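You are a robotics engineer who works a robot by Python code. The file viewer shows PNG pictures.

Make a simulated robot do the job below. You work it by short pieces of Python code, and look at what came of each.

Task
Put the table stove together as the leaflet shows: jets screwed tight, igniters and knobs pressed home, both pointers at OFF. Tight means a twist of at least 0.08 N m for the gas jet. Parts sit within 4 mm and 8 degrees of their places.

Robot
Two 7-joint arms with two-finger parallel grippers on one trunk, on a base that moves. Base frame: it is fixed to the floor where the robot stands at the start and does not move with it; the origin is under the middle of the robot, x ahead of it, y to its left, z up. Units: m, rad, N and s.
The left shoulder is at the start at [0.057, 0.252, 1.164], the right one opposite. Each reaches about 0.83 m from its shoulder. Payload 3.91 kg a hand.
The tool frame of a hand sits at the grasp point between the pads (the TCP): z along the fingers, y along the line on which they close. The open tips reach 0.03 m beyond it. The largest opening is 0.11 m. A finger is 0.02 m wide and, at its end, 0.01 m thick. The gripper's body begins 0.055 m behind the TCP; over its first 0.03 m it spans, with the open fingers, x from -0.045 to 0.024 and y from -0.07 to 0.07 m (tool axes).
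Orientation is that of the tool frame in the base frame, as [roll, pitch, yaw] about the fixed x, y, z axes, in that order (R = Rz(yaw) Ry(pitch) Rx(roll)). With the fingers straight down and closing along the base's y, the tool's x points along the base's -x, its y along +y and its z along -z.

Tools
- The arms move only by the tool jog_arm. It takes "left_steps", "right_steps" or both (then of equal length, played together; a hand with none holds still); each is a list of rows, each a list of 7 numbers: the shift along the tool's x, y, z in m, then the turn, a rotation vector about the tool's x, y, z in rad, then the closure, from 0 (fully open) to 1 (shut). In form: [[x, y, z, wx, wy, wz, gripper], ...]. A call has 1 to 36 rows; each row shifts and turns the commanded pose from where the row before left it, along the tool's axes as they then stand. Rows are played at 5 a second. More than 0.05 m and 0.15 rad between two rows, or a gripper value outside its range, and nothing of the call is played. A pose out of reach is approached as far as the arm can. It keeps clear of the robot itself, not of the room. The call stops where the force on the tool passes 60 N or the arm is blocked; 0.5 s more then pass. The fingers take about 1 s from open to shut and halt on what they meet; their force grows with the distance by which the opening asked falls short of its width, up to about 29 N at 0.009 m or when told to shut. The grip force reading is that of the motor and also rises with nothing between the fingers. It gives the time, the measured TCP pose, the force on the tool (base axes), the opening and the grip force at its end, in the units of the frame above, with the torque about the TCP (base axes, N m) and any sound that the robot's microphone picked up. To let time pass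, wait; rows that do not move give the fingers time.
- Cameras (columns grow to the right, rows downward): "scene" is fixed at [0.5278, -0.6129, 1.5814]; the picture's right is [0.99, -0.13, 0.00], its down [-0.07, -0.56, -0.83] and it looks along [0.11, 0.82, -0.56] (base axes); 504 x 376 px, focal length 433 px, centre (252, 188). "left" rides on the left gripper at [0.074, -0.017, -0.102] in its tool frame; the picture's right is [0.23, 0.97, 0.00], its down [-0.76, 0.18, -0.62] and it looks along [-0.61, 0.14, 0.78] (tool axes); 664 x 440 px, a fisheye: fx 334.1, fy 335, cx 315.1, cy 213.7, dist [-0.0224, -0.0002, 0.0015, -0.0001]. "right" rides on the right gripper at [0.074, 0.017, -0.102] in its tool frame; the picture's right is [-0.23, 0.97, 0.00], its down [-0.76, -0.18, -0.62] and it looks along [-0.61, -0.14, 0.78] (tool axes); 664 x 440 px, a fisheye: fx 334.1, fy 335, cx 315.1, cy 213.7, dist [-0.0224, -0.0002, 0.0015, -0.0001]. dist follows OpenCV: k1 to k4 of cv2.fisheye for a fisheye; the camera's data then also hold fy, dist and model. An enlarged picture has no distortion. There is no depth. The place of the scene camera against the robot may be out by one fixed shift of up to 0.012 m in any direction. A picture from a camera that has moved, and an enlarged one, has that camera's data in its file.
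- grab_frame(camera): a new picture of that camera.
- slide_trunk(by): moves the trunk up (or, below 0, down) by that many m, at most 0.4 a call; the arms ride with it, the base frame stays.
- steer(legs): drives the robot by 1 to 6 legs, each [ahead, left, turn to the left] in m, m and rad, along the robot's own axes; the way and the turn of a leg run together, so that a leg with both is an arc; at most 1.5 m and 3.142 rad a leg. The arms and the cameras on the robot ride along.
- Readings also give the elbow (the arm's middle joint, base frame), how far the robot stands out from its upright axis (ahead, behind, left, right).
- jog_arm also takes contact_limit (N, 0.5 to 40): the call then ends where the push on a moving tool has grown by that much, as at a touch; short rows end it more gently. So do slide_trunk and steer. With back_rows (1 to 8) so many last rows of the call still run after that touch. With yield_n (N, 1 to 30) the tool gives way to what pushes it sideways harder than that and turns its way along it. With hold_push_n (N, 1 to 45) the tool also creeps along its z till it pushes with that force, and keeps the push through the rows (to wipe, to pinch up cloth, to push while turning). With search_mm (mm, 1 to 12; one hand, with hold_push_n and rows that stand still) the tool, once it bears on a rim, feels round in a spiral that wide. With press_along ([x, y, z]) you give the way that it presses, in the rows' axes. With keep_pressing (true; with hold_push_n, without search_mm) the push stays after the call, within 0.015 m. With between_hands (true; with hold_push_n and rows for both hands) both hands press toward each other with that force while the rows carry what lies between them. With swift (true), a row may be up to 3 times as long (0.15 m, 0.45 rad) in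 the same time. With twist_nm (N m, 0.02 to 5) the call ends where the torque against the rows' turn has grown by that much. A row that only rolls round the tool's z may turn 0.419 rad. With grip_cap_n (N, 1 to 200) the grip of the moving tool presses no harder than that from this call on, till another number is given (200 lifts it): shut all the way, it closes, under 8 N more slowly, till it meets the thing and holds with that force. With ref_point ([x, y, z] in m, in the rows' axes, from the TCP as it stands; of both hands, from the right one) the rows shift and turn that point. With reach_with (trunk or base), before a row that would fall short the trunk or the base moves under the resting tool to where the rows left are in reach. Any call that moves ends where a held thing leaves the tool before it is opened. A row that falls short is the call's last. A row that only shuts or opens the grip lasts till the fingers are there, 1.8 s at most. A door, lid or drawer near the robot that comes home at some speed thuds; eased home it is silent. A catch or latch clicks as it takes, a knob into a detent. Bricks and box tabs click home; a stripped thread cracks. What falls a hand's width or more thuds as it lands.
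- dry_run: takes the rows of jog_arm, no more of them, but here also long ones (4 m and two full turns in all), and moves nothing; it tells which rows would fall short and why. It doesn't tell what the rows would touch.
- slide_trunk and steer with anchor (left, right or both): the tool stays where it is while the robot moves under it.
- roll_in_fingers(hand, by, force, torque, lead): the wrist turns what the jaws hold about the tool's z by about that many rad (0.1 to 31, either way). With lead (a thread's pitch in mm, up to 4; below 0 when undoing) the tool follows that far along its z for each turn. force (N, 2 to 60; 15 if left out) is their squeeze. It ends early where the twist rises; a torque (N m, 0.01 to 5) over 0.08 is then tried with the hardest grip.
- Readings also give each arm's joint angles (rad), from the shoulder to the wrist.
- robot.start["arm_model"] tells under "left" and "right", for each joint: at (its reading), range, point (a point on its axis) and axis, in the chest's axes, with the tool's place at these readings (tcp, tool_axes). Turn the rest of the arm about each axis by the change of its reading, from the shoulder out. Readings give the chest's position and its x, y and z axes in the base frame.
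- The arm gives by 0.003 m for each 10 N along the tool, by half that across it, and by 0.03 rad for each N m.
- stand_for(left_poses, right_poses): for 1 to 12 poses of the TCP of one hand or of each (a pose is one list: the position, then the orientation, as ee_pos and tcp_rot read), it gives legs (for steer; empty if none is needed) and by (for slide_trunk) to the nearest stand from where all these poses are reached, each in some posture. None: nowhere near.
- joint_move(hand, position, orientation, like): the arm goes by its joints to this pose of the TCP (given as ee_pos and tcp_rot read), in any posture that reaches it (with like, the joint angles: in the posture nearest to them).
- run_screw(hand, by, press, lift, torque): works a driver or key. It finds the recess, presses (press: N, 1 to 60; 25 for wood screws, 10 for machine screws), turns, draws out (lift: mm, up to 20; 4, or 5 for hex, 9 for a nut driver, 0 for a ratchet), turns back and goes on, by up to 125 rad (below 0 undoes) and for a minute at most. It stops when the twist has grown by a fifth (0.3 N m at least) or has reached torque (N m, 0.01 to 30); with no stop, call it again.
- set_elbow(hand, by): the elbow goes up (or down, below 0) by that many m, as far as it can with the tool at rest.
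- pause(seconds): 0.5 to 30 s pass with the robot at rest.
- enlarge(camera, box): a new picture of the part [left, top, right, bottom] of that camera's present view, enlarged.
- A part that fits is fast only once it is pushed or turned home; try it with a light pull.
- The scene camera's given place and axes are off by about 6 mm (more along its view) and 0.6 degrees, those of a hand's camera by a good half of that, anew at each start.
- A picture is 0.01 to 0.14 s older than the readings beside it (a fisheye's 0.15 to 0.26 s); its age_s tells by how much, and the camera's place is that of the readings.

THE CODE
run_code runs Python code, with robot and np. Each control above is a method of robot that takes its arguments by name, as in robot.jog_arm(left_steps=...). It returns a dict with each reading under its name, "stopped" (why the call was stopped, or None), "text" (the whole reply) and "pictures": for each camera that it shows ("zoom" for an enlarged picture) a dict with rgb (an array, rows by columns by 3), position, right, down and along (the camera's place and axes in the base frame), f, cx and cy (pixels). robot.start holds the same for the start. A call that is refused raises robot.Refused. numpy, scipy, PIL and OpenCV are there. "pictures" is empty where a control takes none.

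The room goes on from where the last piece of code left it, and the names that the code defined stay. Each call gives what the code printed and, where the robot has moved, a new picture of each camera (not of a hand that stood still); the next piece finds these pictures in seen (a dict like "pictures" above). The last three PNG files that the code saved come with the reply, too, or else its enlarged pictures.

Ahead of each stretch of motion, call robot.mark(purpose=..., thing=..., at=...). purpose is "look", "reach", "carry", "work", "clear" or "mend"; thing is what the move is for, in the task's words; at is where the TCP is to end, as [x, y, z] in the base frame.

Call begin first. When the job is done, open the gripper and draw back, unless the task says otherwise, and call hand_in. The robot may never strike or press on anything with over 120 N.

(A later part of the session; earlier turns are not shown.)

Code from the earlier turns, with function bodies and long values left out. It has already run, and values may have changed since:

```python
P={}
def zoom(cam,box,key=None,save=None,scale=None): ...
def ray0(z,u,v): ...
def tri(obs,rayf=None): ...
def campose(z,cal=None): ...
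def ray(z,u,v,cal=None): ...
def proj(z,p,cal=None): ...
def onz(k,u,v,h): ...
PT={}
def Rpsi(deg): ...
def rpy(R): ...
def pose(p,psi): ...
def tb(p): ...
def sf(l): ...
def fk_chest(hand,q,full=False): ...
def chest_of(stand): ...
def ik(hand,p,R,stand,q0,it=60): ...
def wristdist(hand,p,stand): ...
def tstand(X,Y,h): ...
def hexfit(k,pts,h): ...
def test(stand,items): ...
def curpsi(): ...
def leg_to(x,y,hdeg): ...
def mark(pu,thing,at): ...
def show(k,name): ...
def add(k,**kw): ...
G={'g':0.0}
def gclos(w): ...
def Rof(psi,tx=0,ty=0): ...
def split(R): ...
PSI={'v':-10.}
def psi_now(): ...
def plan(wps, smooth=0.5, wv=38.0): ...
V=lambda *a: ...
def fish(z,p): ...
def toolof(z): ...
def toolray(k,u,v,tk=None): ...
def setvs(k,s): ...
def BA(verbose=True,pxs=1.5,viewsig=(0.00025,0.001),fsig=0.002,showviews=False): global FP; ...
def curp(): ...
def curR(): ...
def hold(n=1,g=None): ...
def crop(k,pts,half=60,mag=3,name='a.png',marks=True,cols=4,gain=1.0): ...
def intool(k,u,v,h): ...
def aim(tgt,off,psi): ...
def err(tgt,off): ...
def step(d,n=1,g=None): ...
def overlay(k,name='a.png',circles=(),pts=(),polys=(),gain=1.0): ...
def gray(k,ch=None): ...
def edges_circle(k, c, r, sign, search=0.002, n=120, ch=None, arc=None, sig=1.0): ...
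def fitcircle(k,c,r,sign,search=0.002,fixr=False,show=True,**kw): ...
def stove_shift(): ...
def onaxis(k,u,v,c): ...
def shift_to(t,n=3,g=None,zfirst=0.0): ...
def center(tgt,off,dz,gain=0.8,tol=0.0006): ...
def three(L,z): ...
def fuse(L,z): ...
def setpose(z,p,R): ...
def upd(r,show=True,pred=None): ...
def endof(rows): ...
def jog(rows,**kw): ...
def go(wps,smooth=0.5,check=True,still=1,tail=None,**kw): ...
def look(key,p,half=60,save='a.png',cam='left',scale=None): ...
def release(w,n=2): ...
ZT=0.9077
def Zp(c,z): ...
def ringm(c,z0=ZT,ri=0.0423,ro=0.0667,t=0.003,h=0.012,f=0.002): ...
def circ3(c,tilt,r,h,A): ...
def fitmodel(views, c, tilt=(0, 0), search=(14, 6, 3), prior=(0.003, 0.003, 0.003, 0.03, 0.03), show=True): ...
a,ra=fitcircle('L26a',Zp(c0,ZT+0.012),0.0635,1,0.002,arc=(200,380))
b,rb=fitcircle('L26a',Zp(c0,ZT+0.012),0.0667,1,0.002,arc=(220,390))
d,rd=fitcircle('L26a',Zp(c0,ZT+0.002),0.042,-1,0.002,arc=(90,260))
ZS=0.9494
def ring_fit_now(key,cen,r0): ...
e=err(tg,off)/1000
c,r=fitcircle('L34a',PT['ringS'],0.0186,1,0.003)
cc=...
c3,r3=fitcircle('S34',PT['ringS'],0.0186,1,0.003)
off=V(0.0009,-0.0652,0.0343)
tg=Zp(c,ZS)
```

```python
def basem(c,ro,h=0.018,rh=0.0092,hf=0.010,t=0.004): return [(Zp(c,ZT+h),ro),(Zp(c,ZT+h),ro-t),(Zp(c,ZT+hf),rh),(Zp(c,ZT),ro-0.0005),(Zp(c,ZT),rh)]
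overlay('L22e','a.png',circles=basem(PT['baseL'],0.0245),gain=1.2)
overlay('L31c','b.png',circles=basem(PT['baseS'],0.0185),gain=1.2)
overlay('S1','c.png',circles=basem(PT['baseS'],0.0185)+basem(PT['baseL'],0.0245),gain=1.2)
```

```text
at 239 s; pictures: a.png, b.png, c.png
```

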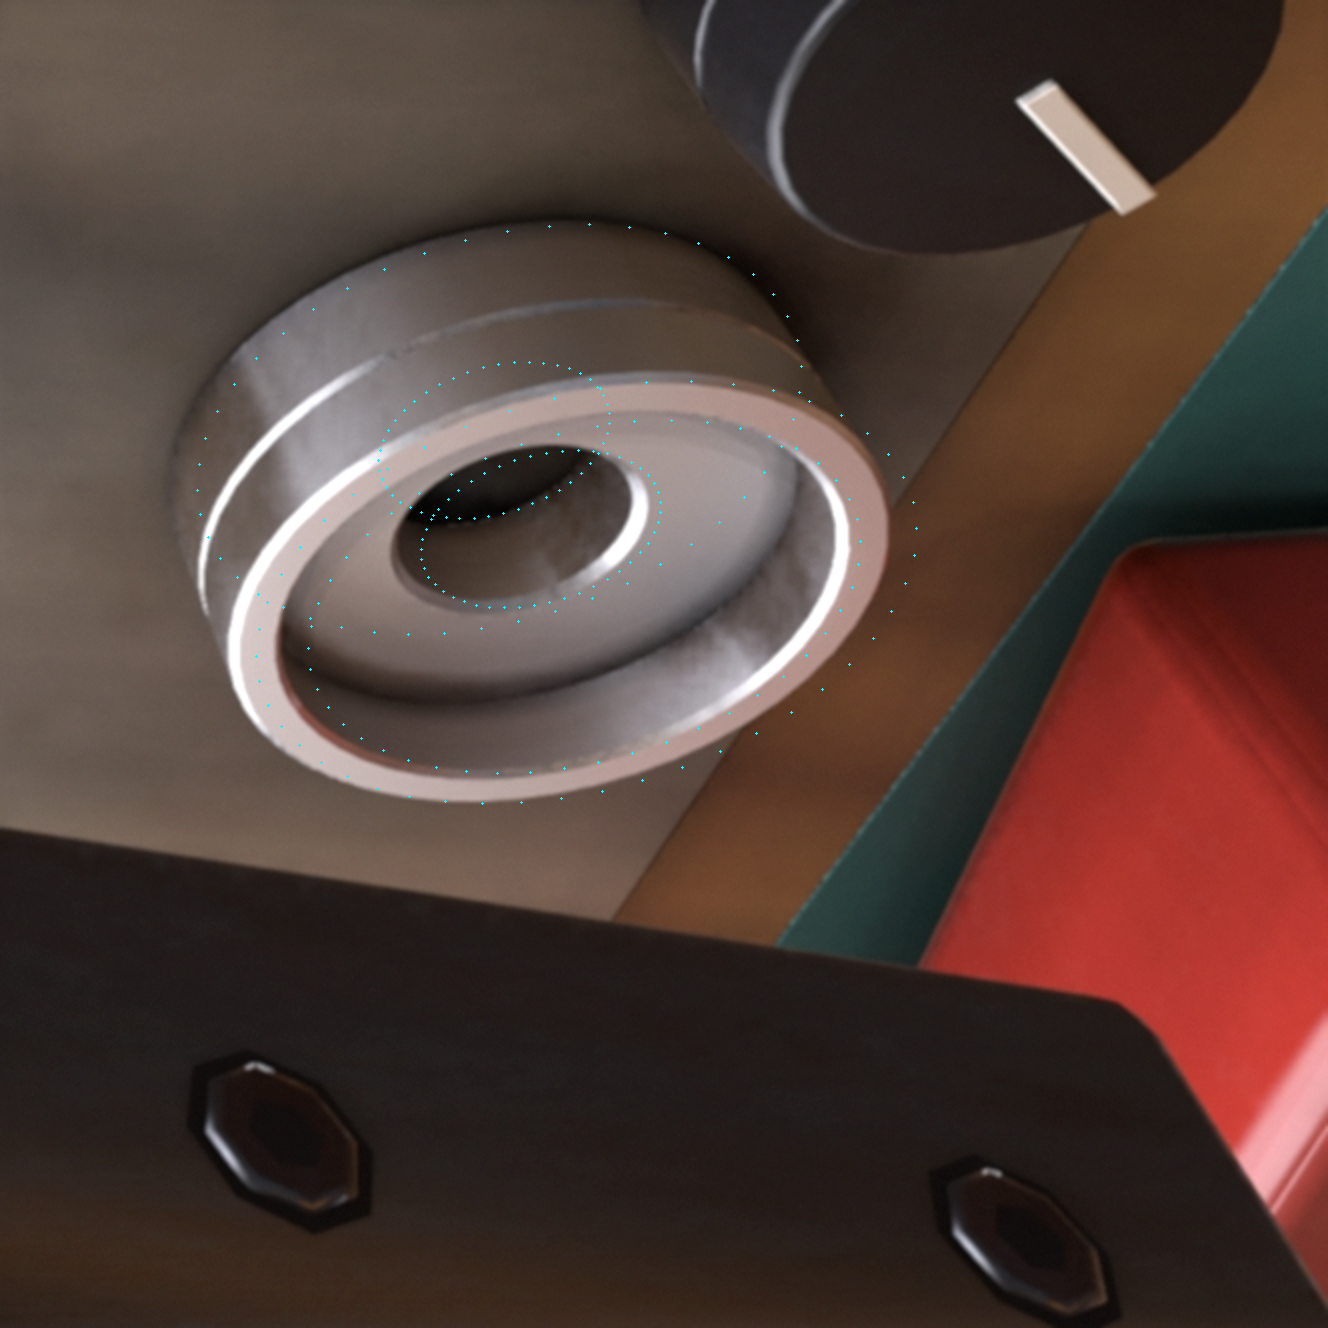

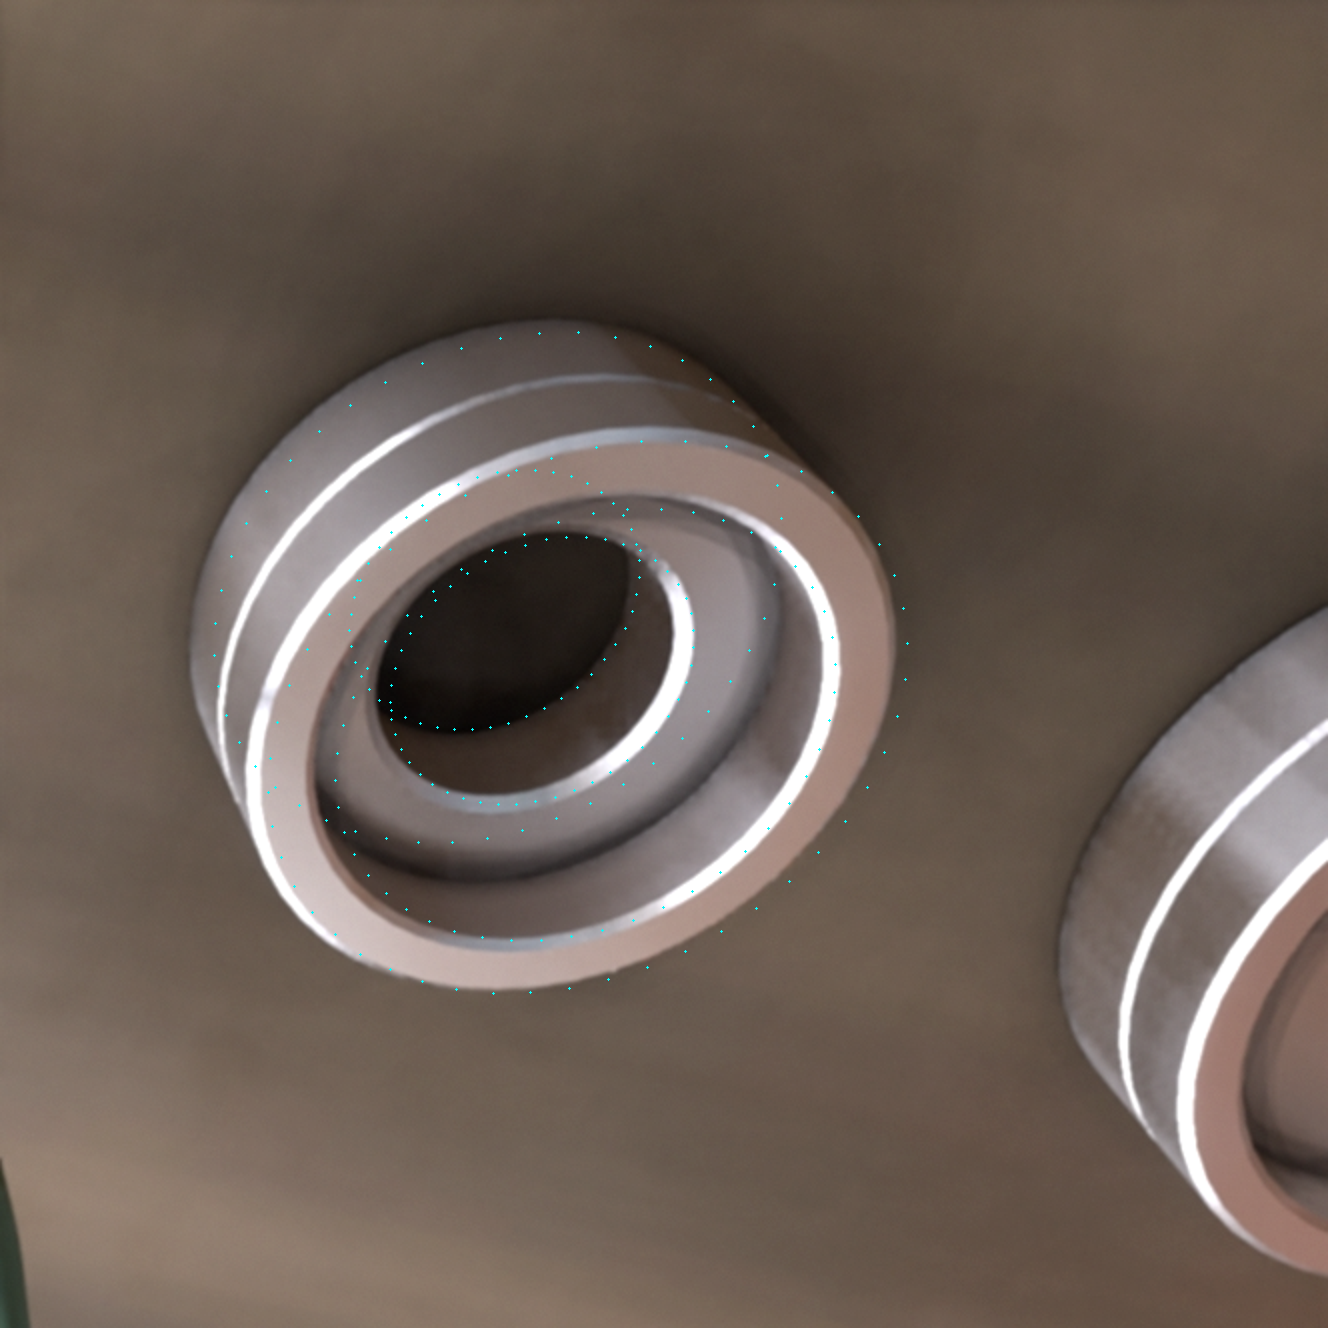

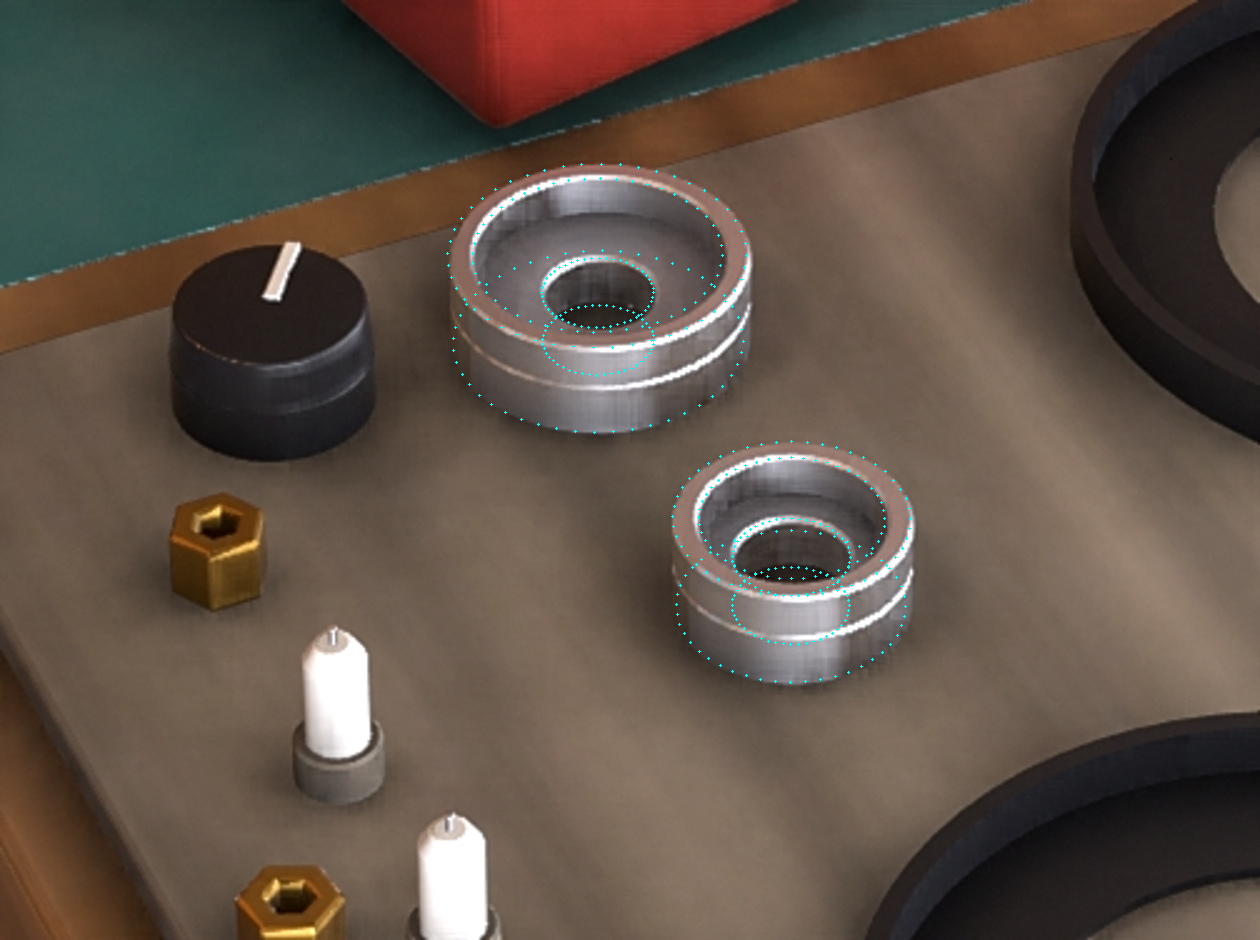

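```python
mark('clear','drip ring',curp()+[0,0,0.05])
release(0.016,1)
bL=Zp(PT['baseL'],0.9417);p0=curp()
mark('reach','large burner base',bL)
go([dict(p=V(p0[0],p0[1],1.035),v=0.12),dict(p=V(p0[0],p0[1]-0.04,1.052),tilt=(0,0)),dict(p=Zp(bL,1.04)+[0,0.03,0],psi=29,w=0.061),dict(p=Zp(bL,1.01)),dict(p=Zp(bL,0.968),v=0.1)],still=3)
z=look('L35a',Zp(bL,0.92),75,None)
c,r=fitcircle('L35a',Zp(bL,ZT+0.018),0.024,0,0.002,arc=(-40,100))
overlay('L35a',circles=basem(bL,0.0245),gain=1.2)
```

```text
t 240.0  p [0.6076 0.4708 0.9831] inn [ 0.  -0.1 -0.1] psi 28.85 tilt [-0.79 -0.56] F [0.5, 0.1, 0.7] T [-0.02, 0.0, 0.0] w 0.0156 gf 0.1 q [-0.63  1.52  1.09  1.88  1.57 -1.61  0.95]
t 243.5  p [0.606  0.2186 0.9676] inn [ 0.9 -2.5 -0.5] psi 29.12 tilt [0.16 0.1 ] F [0.5, -0.3, 0.2] T [-0.03, 0.03, -0.01] w 0.0609 gf 0.1 q [-0.78  2.1   1.09  2.12  1.65 -1.35  1.71]
L35a c [605.24 220.12 925.7 ] r 24.58 inl 120/120 rms 0.06
at 244 s; pictures: scene, left, a.png
```

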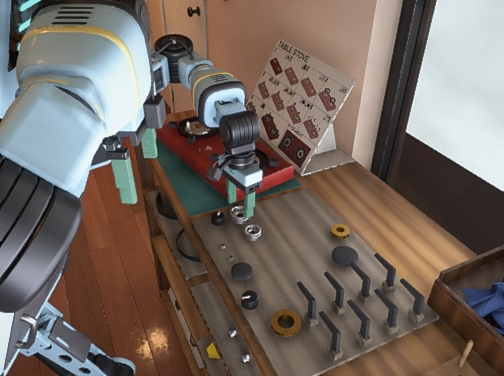

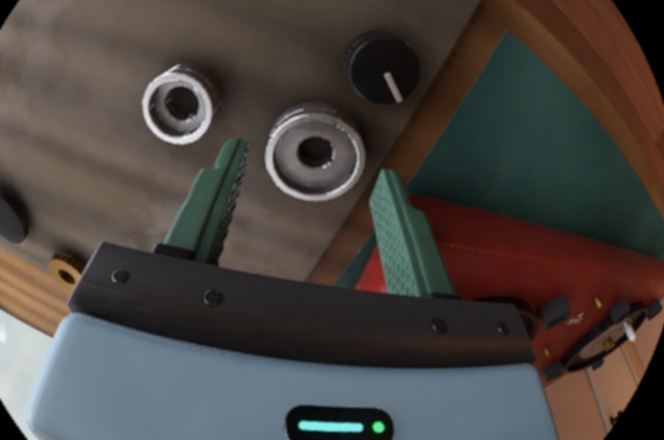

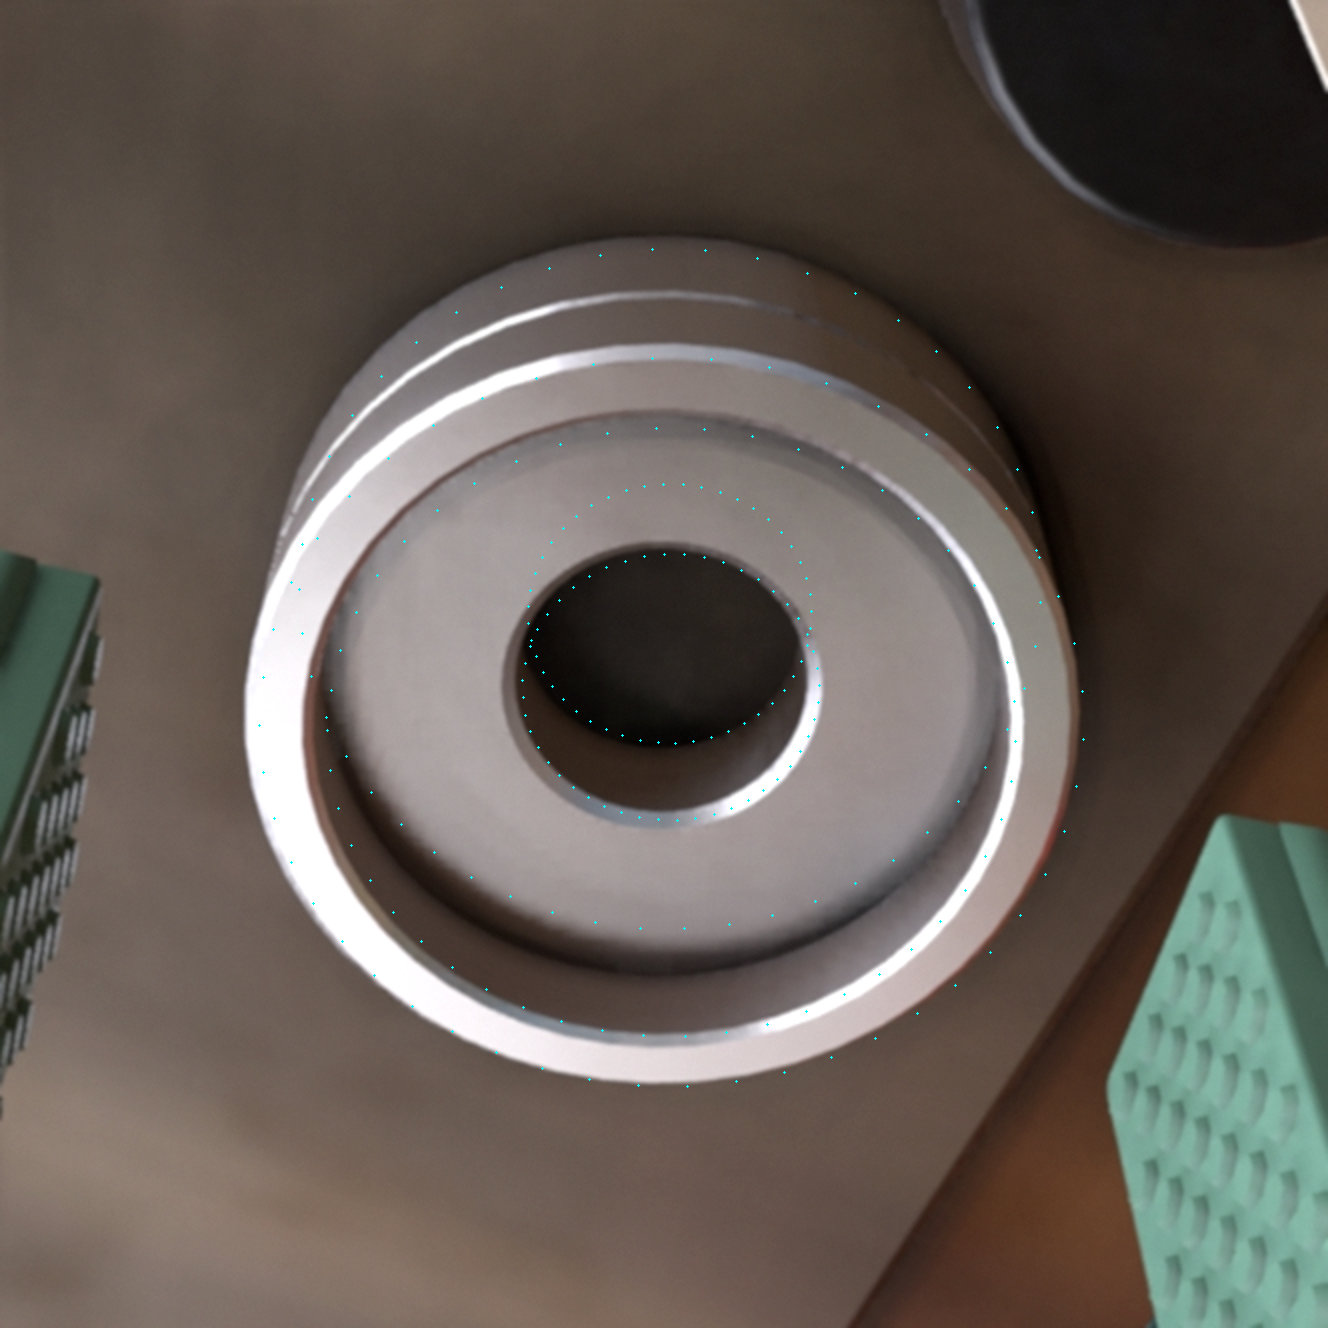

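```python
look('L35b',PT['knobA_in'],55,None);look('L35c',PT['baseS'],55,None)
def grab(t,w_mid,n_close=2):
    return jog(shift_to(t,3)+hold(1,gclos(w_mid))+hold(n_close,1.0))
grab(Zp(c,0.9417)-curR()@V(0,0.0003,0),0.054)
gz=curp()[2];p0=curp();off=V(0,0.0003,gz-ZT)
ZP=0.9554;t=aim(Zp(PT['ringL'],ZP),off,29)
mark('carry','large burner base',t)
go([dict(p=p0+[0,0,0.012],v=0.06),dict(p=Zp(p0,1.02),v=0.15),dict(p=Zp(p0,1.055)+[-0.008,0.04,0],tilt=(0,0)),dict(p=Zp(t,1.055)+[0.004,-0.015,0]),dict(p=Zp(t,1.035),v=0.1),dict(p=t+[0,0,0.020],v=0.06)],still=3)
z=look('L36a',curp()-[0,0,0.04],95,None)
cb,rr=fitcircle('L36a',curp()+curR()@(off-[0,0,0.018]),0.0245,0,0.002,arc=(-20,80))
overlay('L36a',circles=[(Zp(PT['ringL'],ZP),0.0245),(Zp(PT['ringL'],0.954),0.0415),(cb,0.0245),(cb-[0,0,0.018],0.0245),(cb-[0,0,0.008],0.0098)],pts=[Zp(PT['sockL'],0.9849)],gain=1.2)
```

```text
t 245.6  p [0.6048 0.2204 0.9414] inn [-0.9  0.8 -0.4] psi 29.13 tilt [0.16 0.13] F [-0.7, -1.2, -0.5] T [0.0, -0.01, -0.02] w 0.0482 gf 28.8 q [-0.86  2.1   1.08  2.12  1.59 -1.31  1.73]
t 250.3  p [0.5183 0.6322 1.0079] inn [ 1.3  1.1 -1.3] psi 29.13 tilt [ 0.04 -0.12] F [-0.3, 0.3, -0.8] T [-0.02, 0.01, 0.02] w 0.0482 gf 28.6 q [-0.7   1.21  1.37  1.68  1.44 -1.83  0.44]
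L36a c [519.49 632.85 992.14] r 24.44 inl 120/120 rms 0.02
at 250 s; pictures: scene, left, a.png
```

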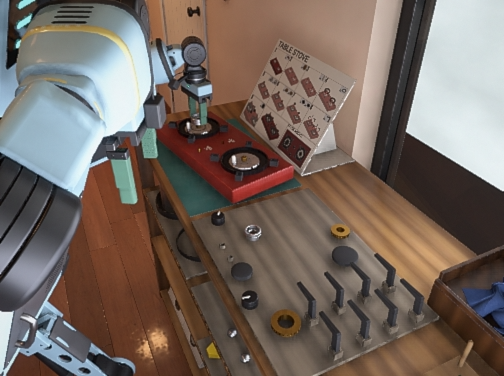

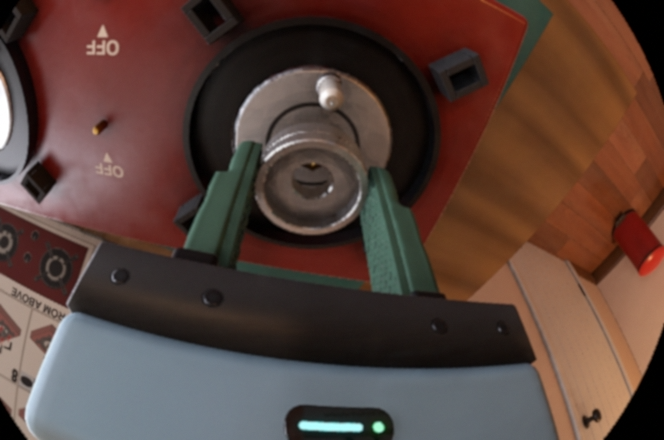

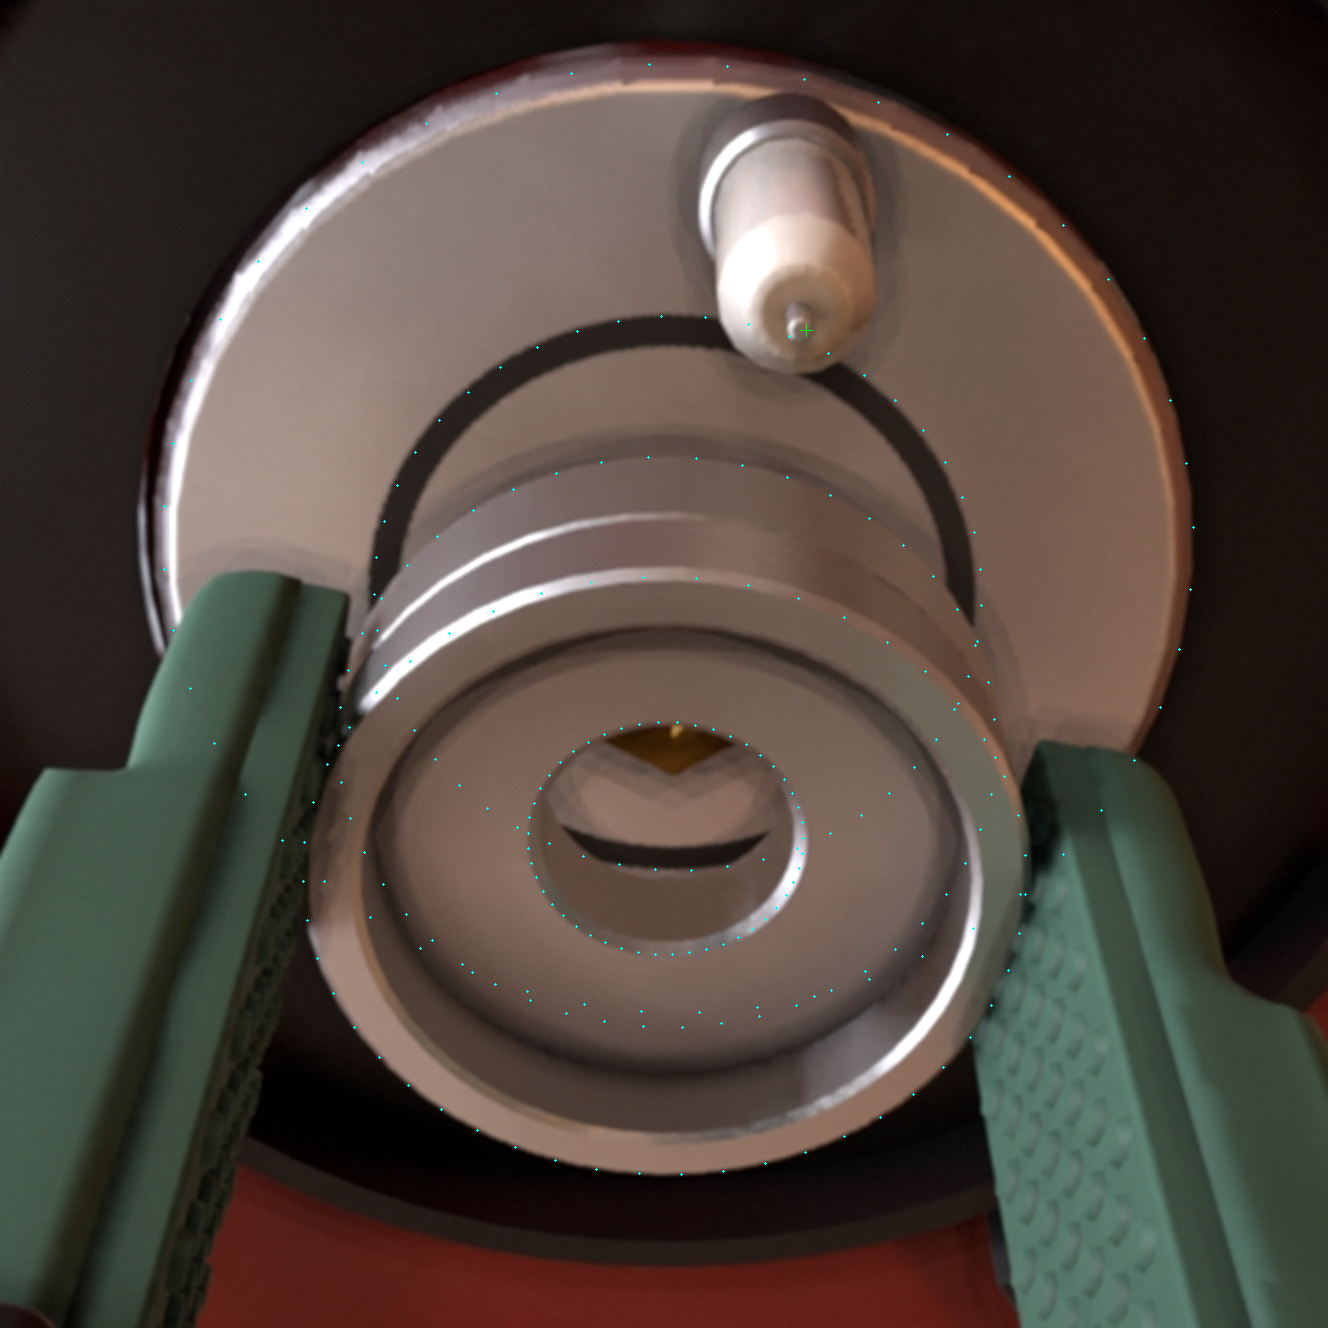

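```python
c,r=fitcircle('L36a',Zp(PT['ringL'],ZP),0.0245,1,0.0015,arc=(125,295),fixr=True)
off=curR().T@(cb-[0,0,0.018]-curp());print(off)
tg=Zp(c,ZP);e=err(tg,off)/1000
def setdown(e,first=0.003,extra=0.004,n=None,limit=4):
    rest=e[2]-first+extra;n=n or max(3,int(np.ceil(rest/0.0025)))
    return jog(step([-e[0],-e[1],-first],1)+step([0,0,-rest],n),contact_limit=limit)
setdown(e)
err(tg,off)
zoom('scene',[160,100,244,163],'tmp','a.png');
```

```text
L36a c [517.16 631.   955.4 ] r 24.50 inl 103/112 rms 0.04
[-0.0013  0.      0.0337]
part-target mm [ 2.33  1.84 18.74]
t 252.8 STOP p [0.5143 0.6302 0.9894] inn None psi 29.14 tilt [ 0.09 -0.07] F [1.0, -0.1, 0.2] T [0.03, 0.01, 0.01] w 0.0482 gf 28.7 q [-0.75  1.19  1.37  1.71  1.44 -1.77  0.45]
    stopped in row 9 (left hand): the force on the tool changed by as much as was asked; the commanded pose now lies on the row's line, as far along as the tool got
part-target mm [-1.74 -0.08  0.32]
at 253 s; pictures: scene, left, a.png
```

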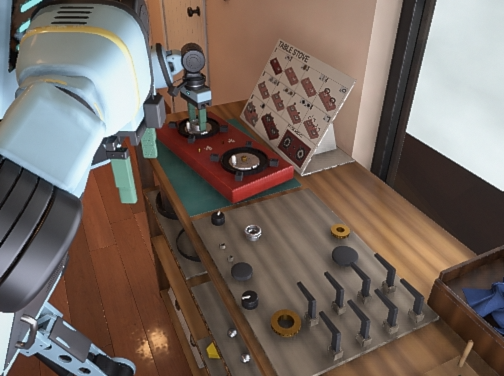

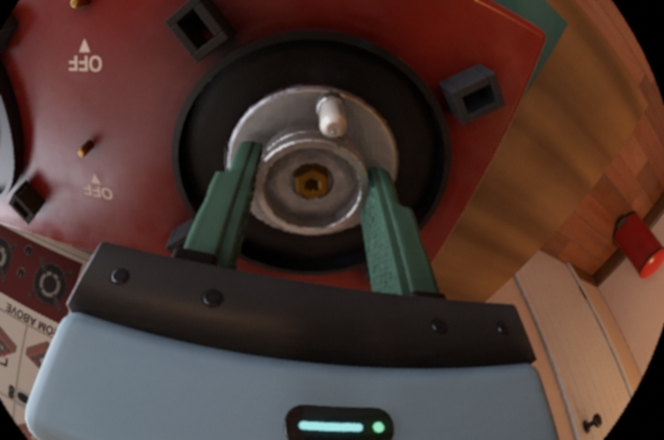

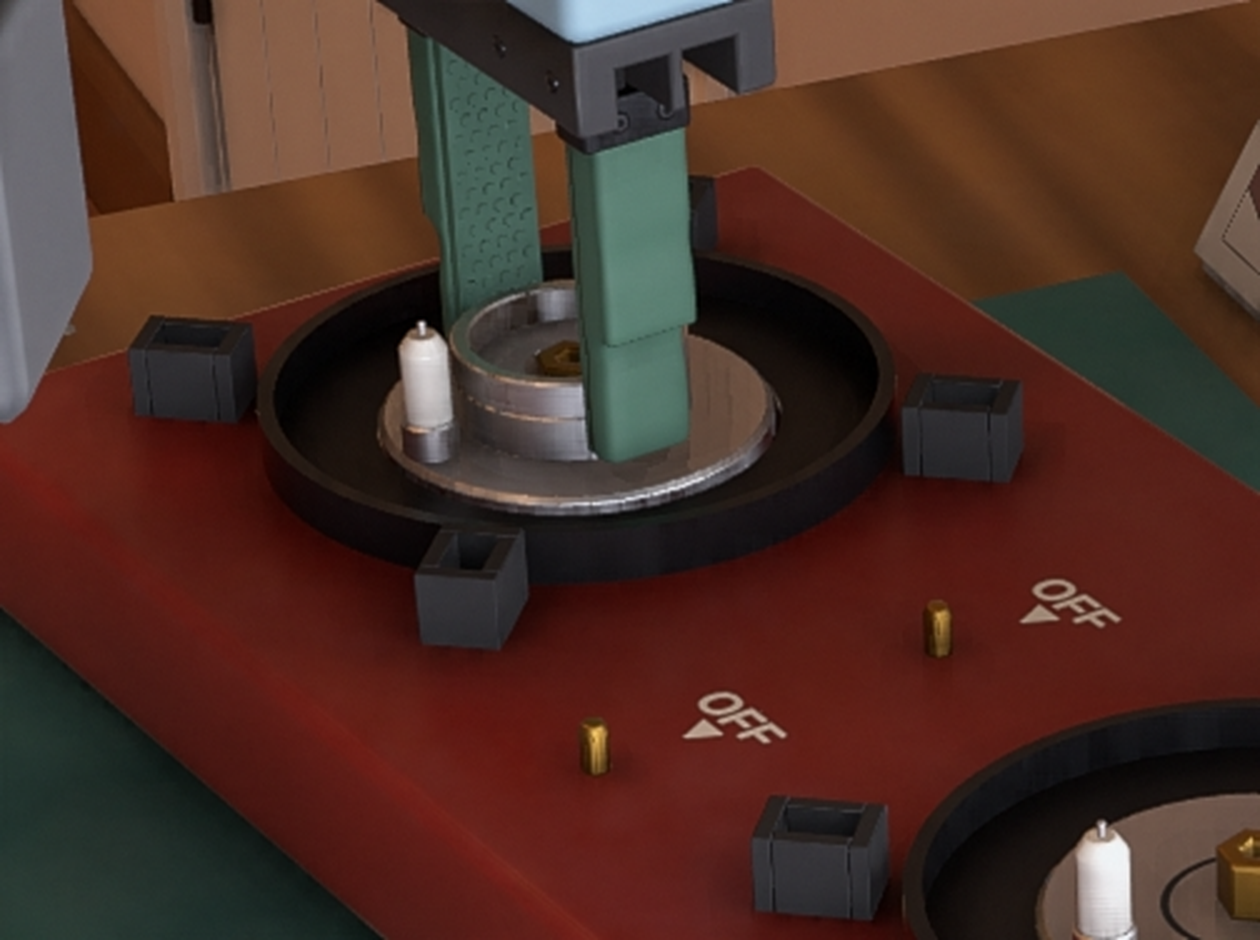

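```python
mark('clear','large burner base',curp()+[0,0,0.05])
release(0.059,2)
z=look('L37a',curp()-[0,0,0.025],85,None)
cb,rr=fitcircle('L37a',Zp(PT['ringL'],ZP+0.018),0.0245,0,0.002,arc=(-20,80),fixr=True)
overlay('L37a','b.png',circles=[(cb,0.0245),(Zp(PT['ringL'],0.954),0.0415)],pts=[Zp(PT['sockL'],0.9849),Zp(PT['ringL'],0.9674)],gain=1.2)
bS=V(0.6280,0.1503,0.9417);p0=curp()
mark('reach','small burner base',bS)
go([dict(p=V(p0[0],p0[1],1.035),v=0.12),dict(p=V(p0[0]+0.01,p0[1]-0.04,1.052),tilt=(0,0)),dict(p=Zp(bS,1.04)+[0,0.04,0],psi=29,w=0.049),dict(p=Zp(bS,1.01)),dict(p=Zp(bS,0.968),v=0.1)],still=3)
z=look('L38a',Zp(bS,0.92),75,None)
c,r=fitcircle('L38a',Zp(bS,ZT+0.018),0.0185,0,0.002,arc=(-40,100))
overlay('L38a',circles=basem(c,0.0185),gain=1.2)
```

```text
t 253.6  p [0.5143 0.6302 0.9894] inn [0. 0. 0.] psi 29.14 tilt [ 0.09 -0.07] F [-0.1, 0.4, -0.1] T [0.01, -0.02, 0.03] w 0.0593 gf 0.0 q [-0.75  1.19  1.37  1.71  1.44 -1.77  0.45]
L37a c [514.79 632.66 973.4 ] r 24.50 inl 59/85 rms 0.13
t 258.2  p [0.6294 0.1511 0.9683] inn [1.5 0.9 0.3] psi 28.98 tilt [ 0.   -0.07] F [0.3, 0.0, 0.3] T [0.01, 0.0, 0.03] w 0.0494 gf 0.1 q [-0.88  2.31  1.22  1.99  1.67 -1.36  1.8 ]
L38a c [629.55 150.46 925.7 ] r 18.65 inl 120/120 rms 0.06
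at 258 s; pictures: scene, left, b.png, a.png
```

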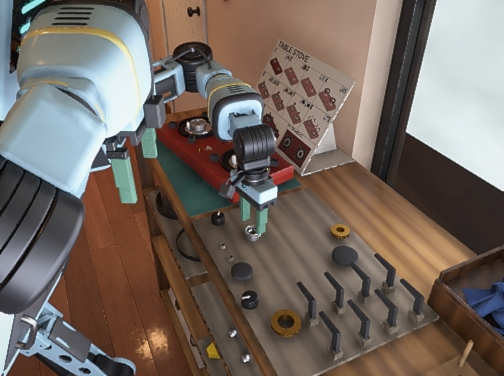

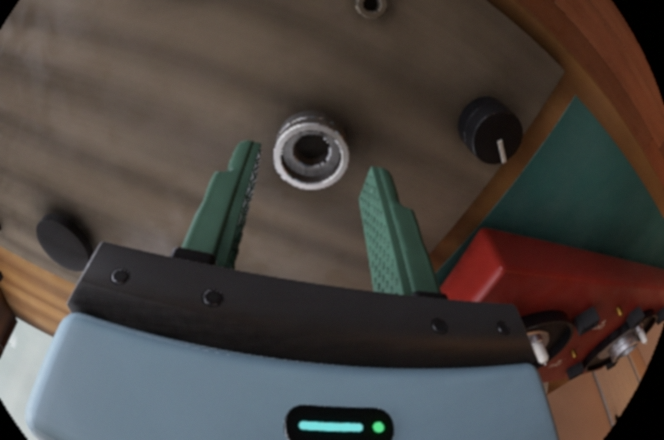

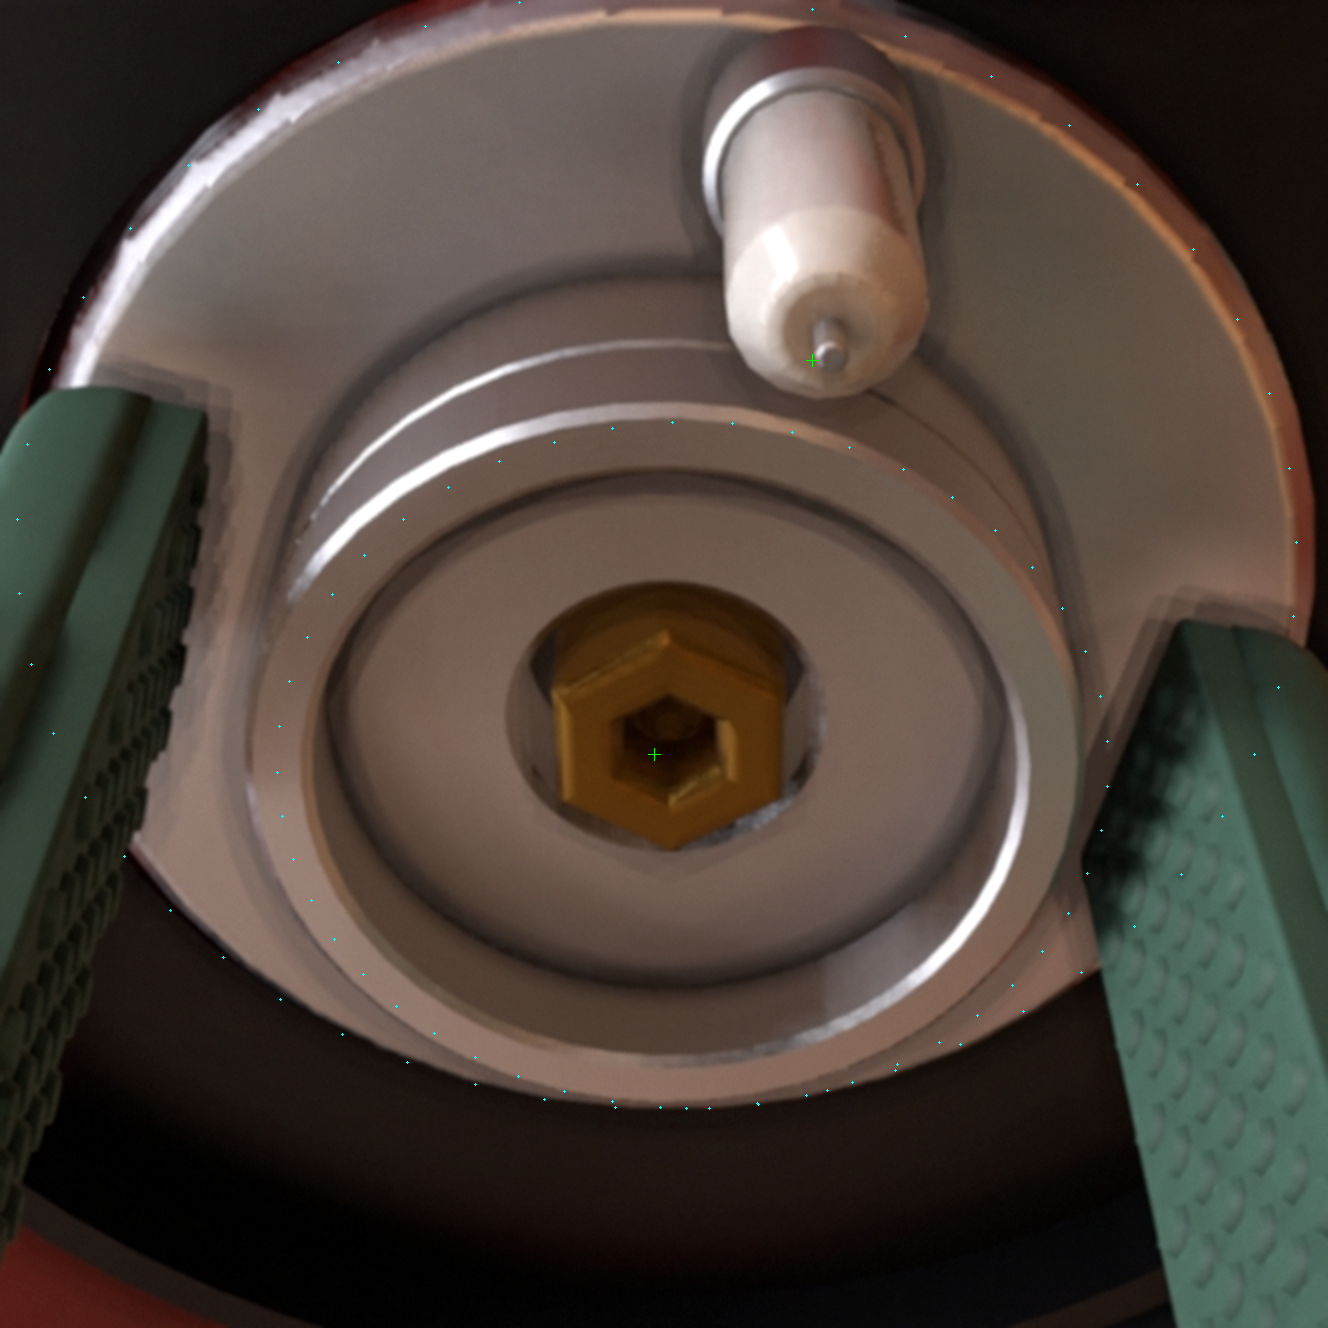

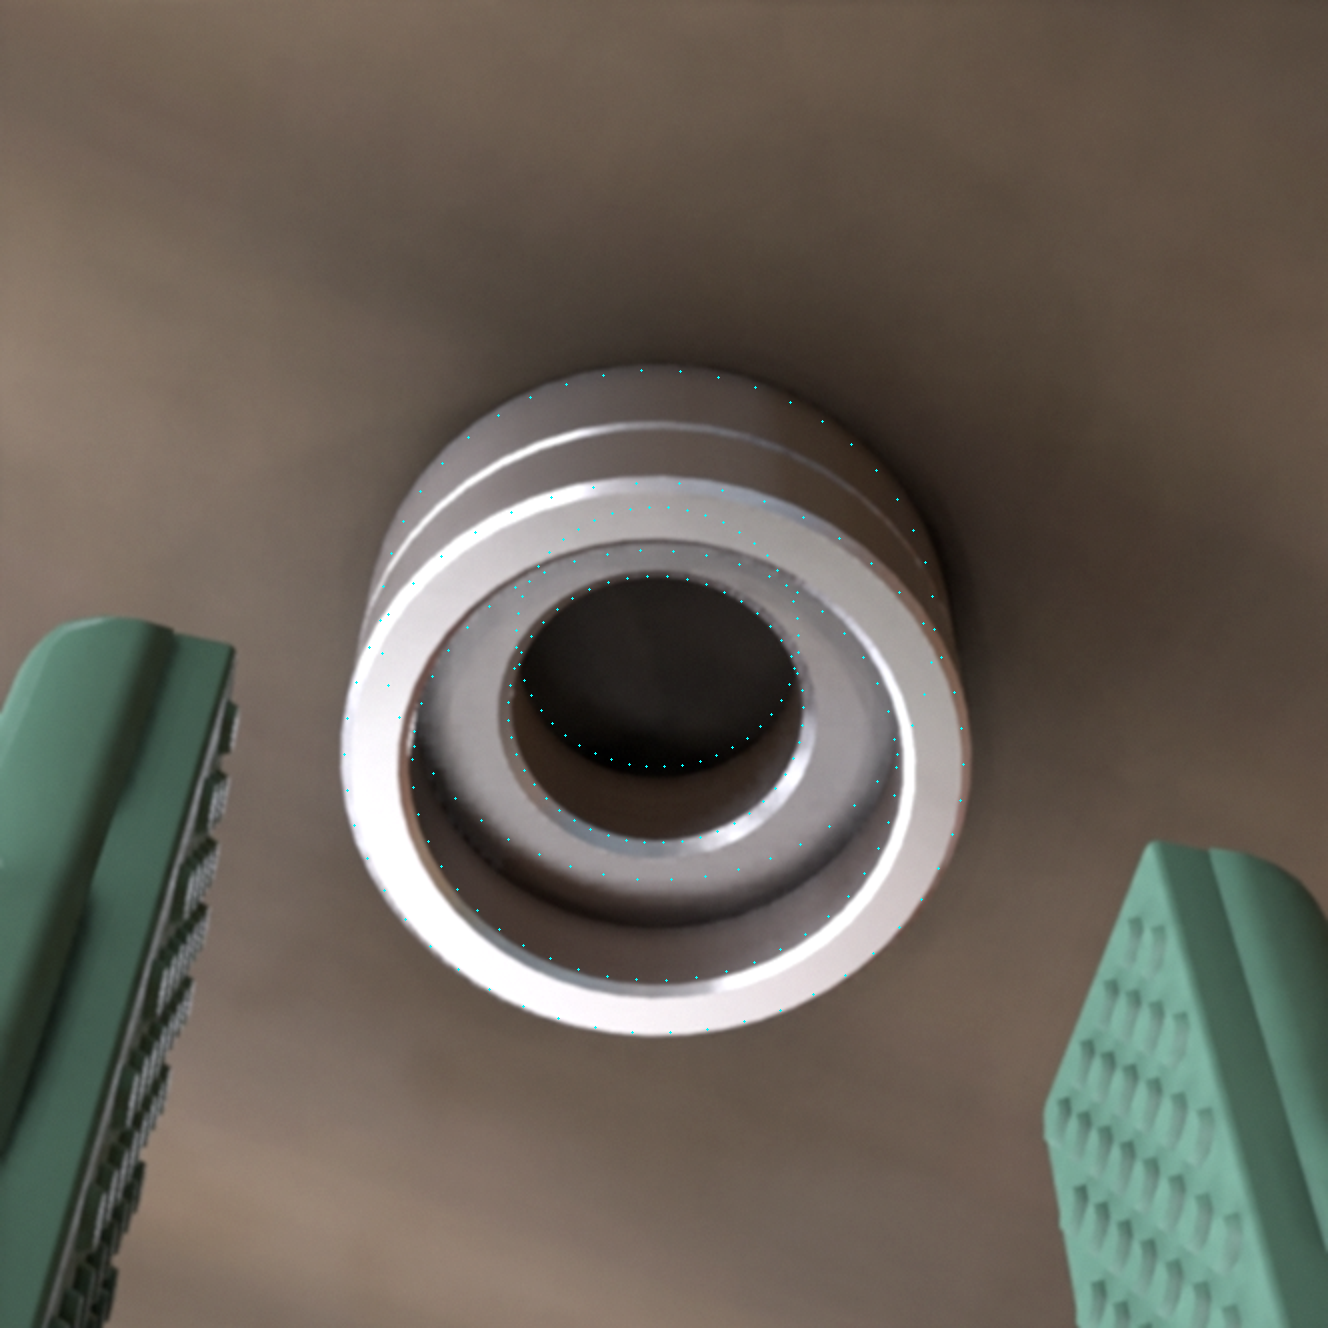

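```python
import inspect
print(c,curp(),G,PSI)
```

```text
[0.6296 0.1505 0.9257] [0.6294 0.1511 0.9683] {'g': 0.5545454545454545} {'v': np.float64(29.0)}
at 258 s; pictures: none, as the robot has not moved
```

```python
grab(Zp(c,0.9417)-curR()@V(0,0.0003,0),0.042)
gz=curp()[2]; off=V(0,0.0003,gz-ZT); print('off',off)
tgt=Zp(PT['ringS'],ZP)
hov=aim(tgt,off,29)+V(0,0,0.020)
mark('carry','small burner base',aim(tgt,off,29))
p0=curp()
print(hov)
```

```text
t 260.3  p [0.6299 0.1498 0.9421] inn [ 0.3 -0.5  0.6] psi 28.88 tilt [ 0.12 -0.05] F [-0.4, -0.3, -0.6] T [0.01, 0.0, 0.01] w 0.0362 gf 28.8 q [-0.91  2.33  1.16  1.98  1.64 -1.3   1.81]
off [0.     0.0003 0.0344]
[0.6383 0.4125 1.0098]
at 260 s; pictures: scene, left
```

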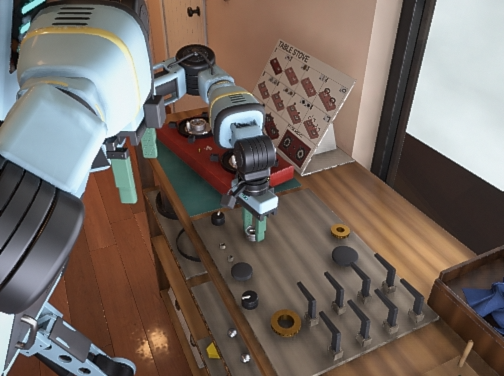

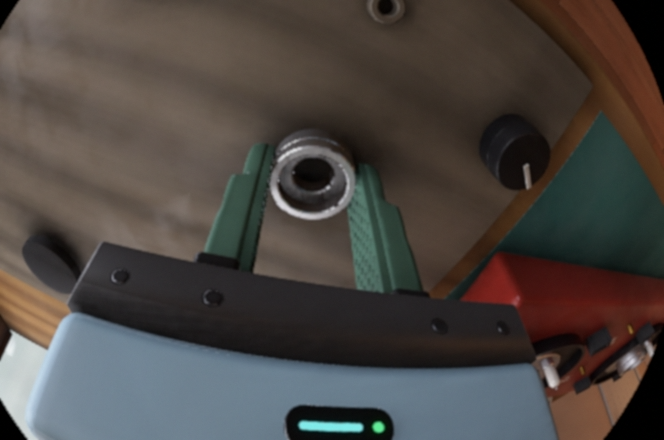

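```python
p0=curp()
go([dict(p=p0+V(0,0,0.012),v=0.05),dict(p=Zp(p0,1.02)),dict(p=V(0.632,0.24,1.055)),dict(p=Zp(hov,1.05)),dict(p=hov,v=0.1)],still=3)
look('L40',curp()-V(0,0,0.04),95,None)
cb,rb=fitcircle('L40',curp()+curR()@(off-V(0,0,0.018)),0.0185,0,0.002,arc=(-20,80))
o2=curR().T@(cb-curp())+V(0,0,0.018);print('off measured',o2)
tg,rt=fitcircle('L40',Zp(PT['ringS'],ZP),0.0186,1,0.0015,arc=(125,295),fixr=True)
overlay('L40','a.png',circles=[(cb,rb),(tg,rt)],gain=1.3)
e=err(tg,o2)/1000
```

```text
t 264.0  p [0.6361 0.4118 1.009 ] inn [-2.3 -0.8 -0.9] psi 28.91 tilt [0.1  0.01] F [-0.9, 0.0, -0.2] T [0.03, -0.02, -0.02] w 0.0362 gf 29.1 q [-0.59  1.7   1.05  1.88  1.65 -1.59  1.11]
L40 c [635.09 411.36 992.57] r 18.09 inl 113/116 rms 0.04
off measured [0.0011 0.0001 0.0344]
L40 c [638.89 413.25 955.4 ] r 18.60 inl 104/110 rms 0.06
part-target mm [-3.8  -1.85 19.17]
at 264 s; pictures: scene, left, a.png
```

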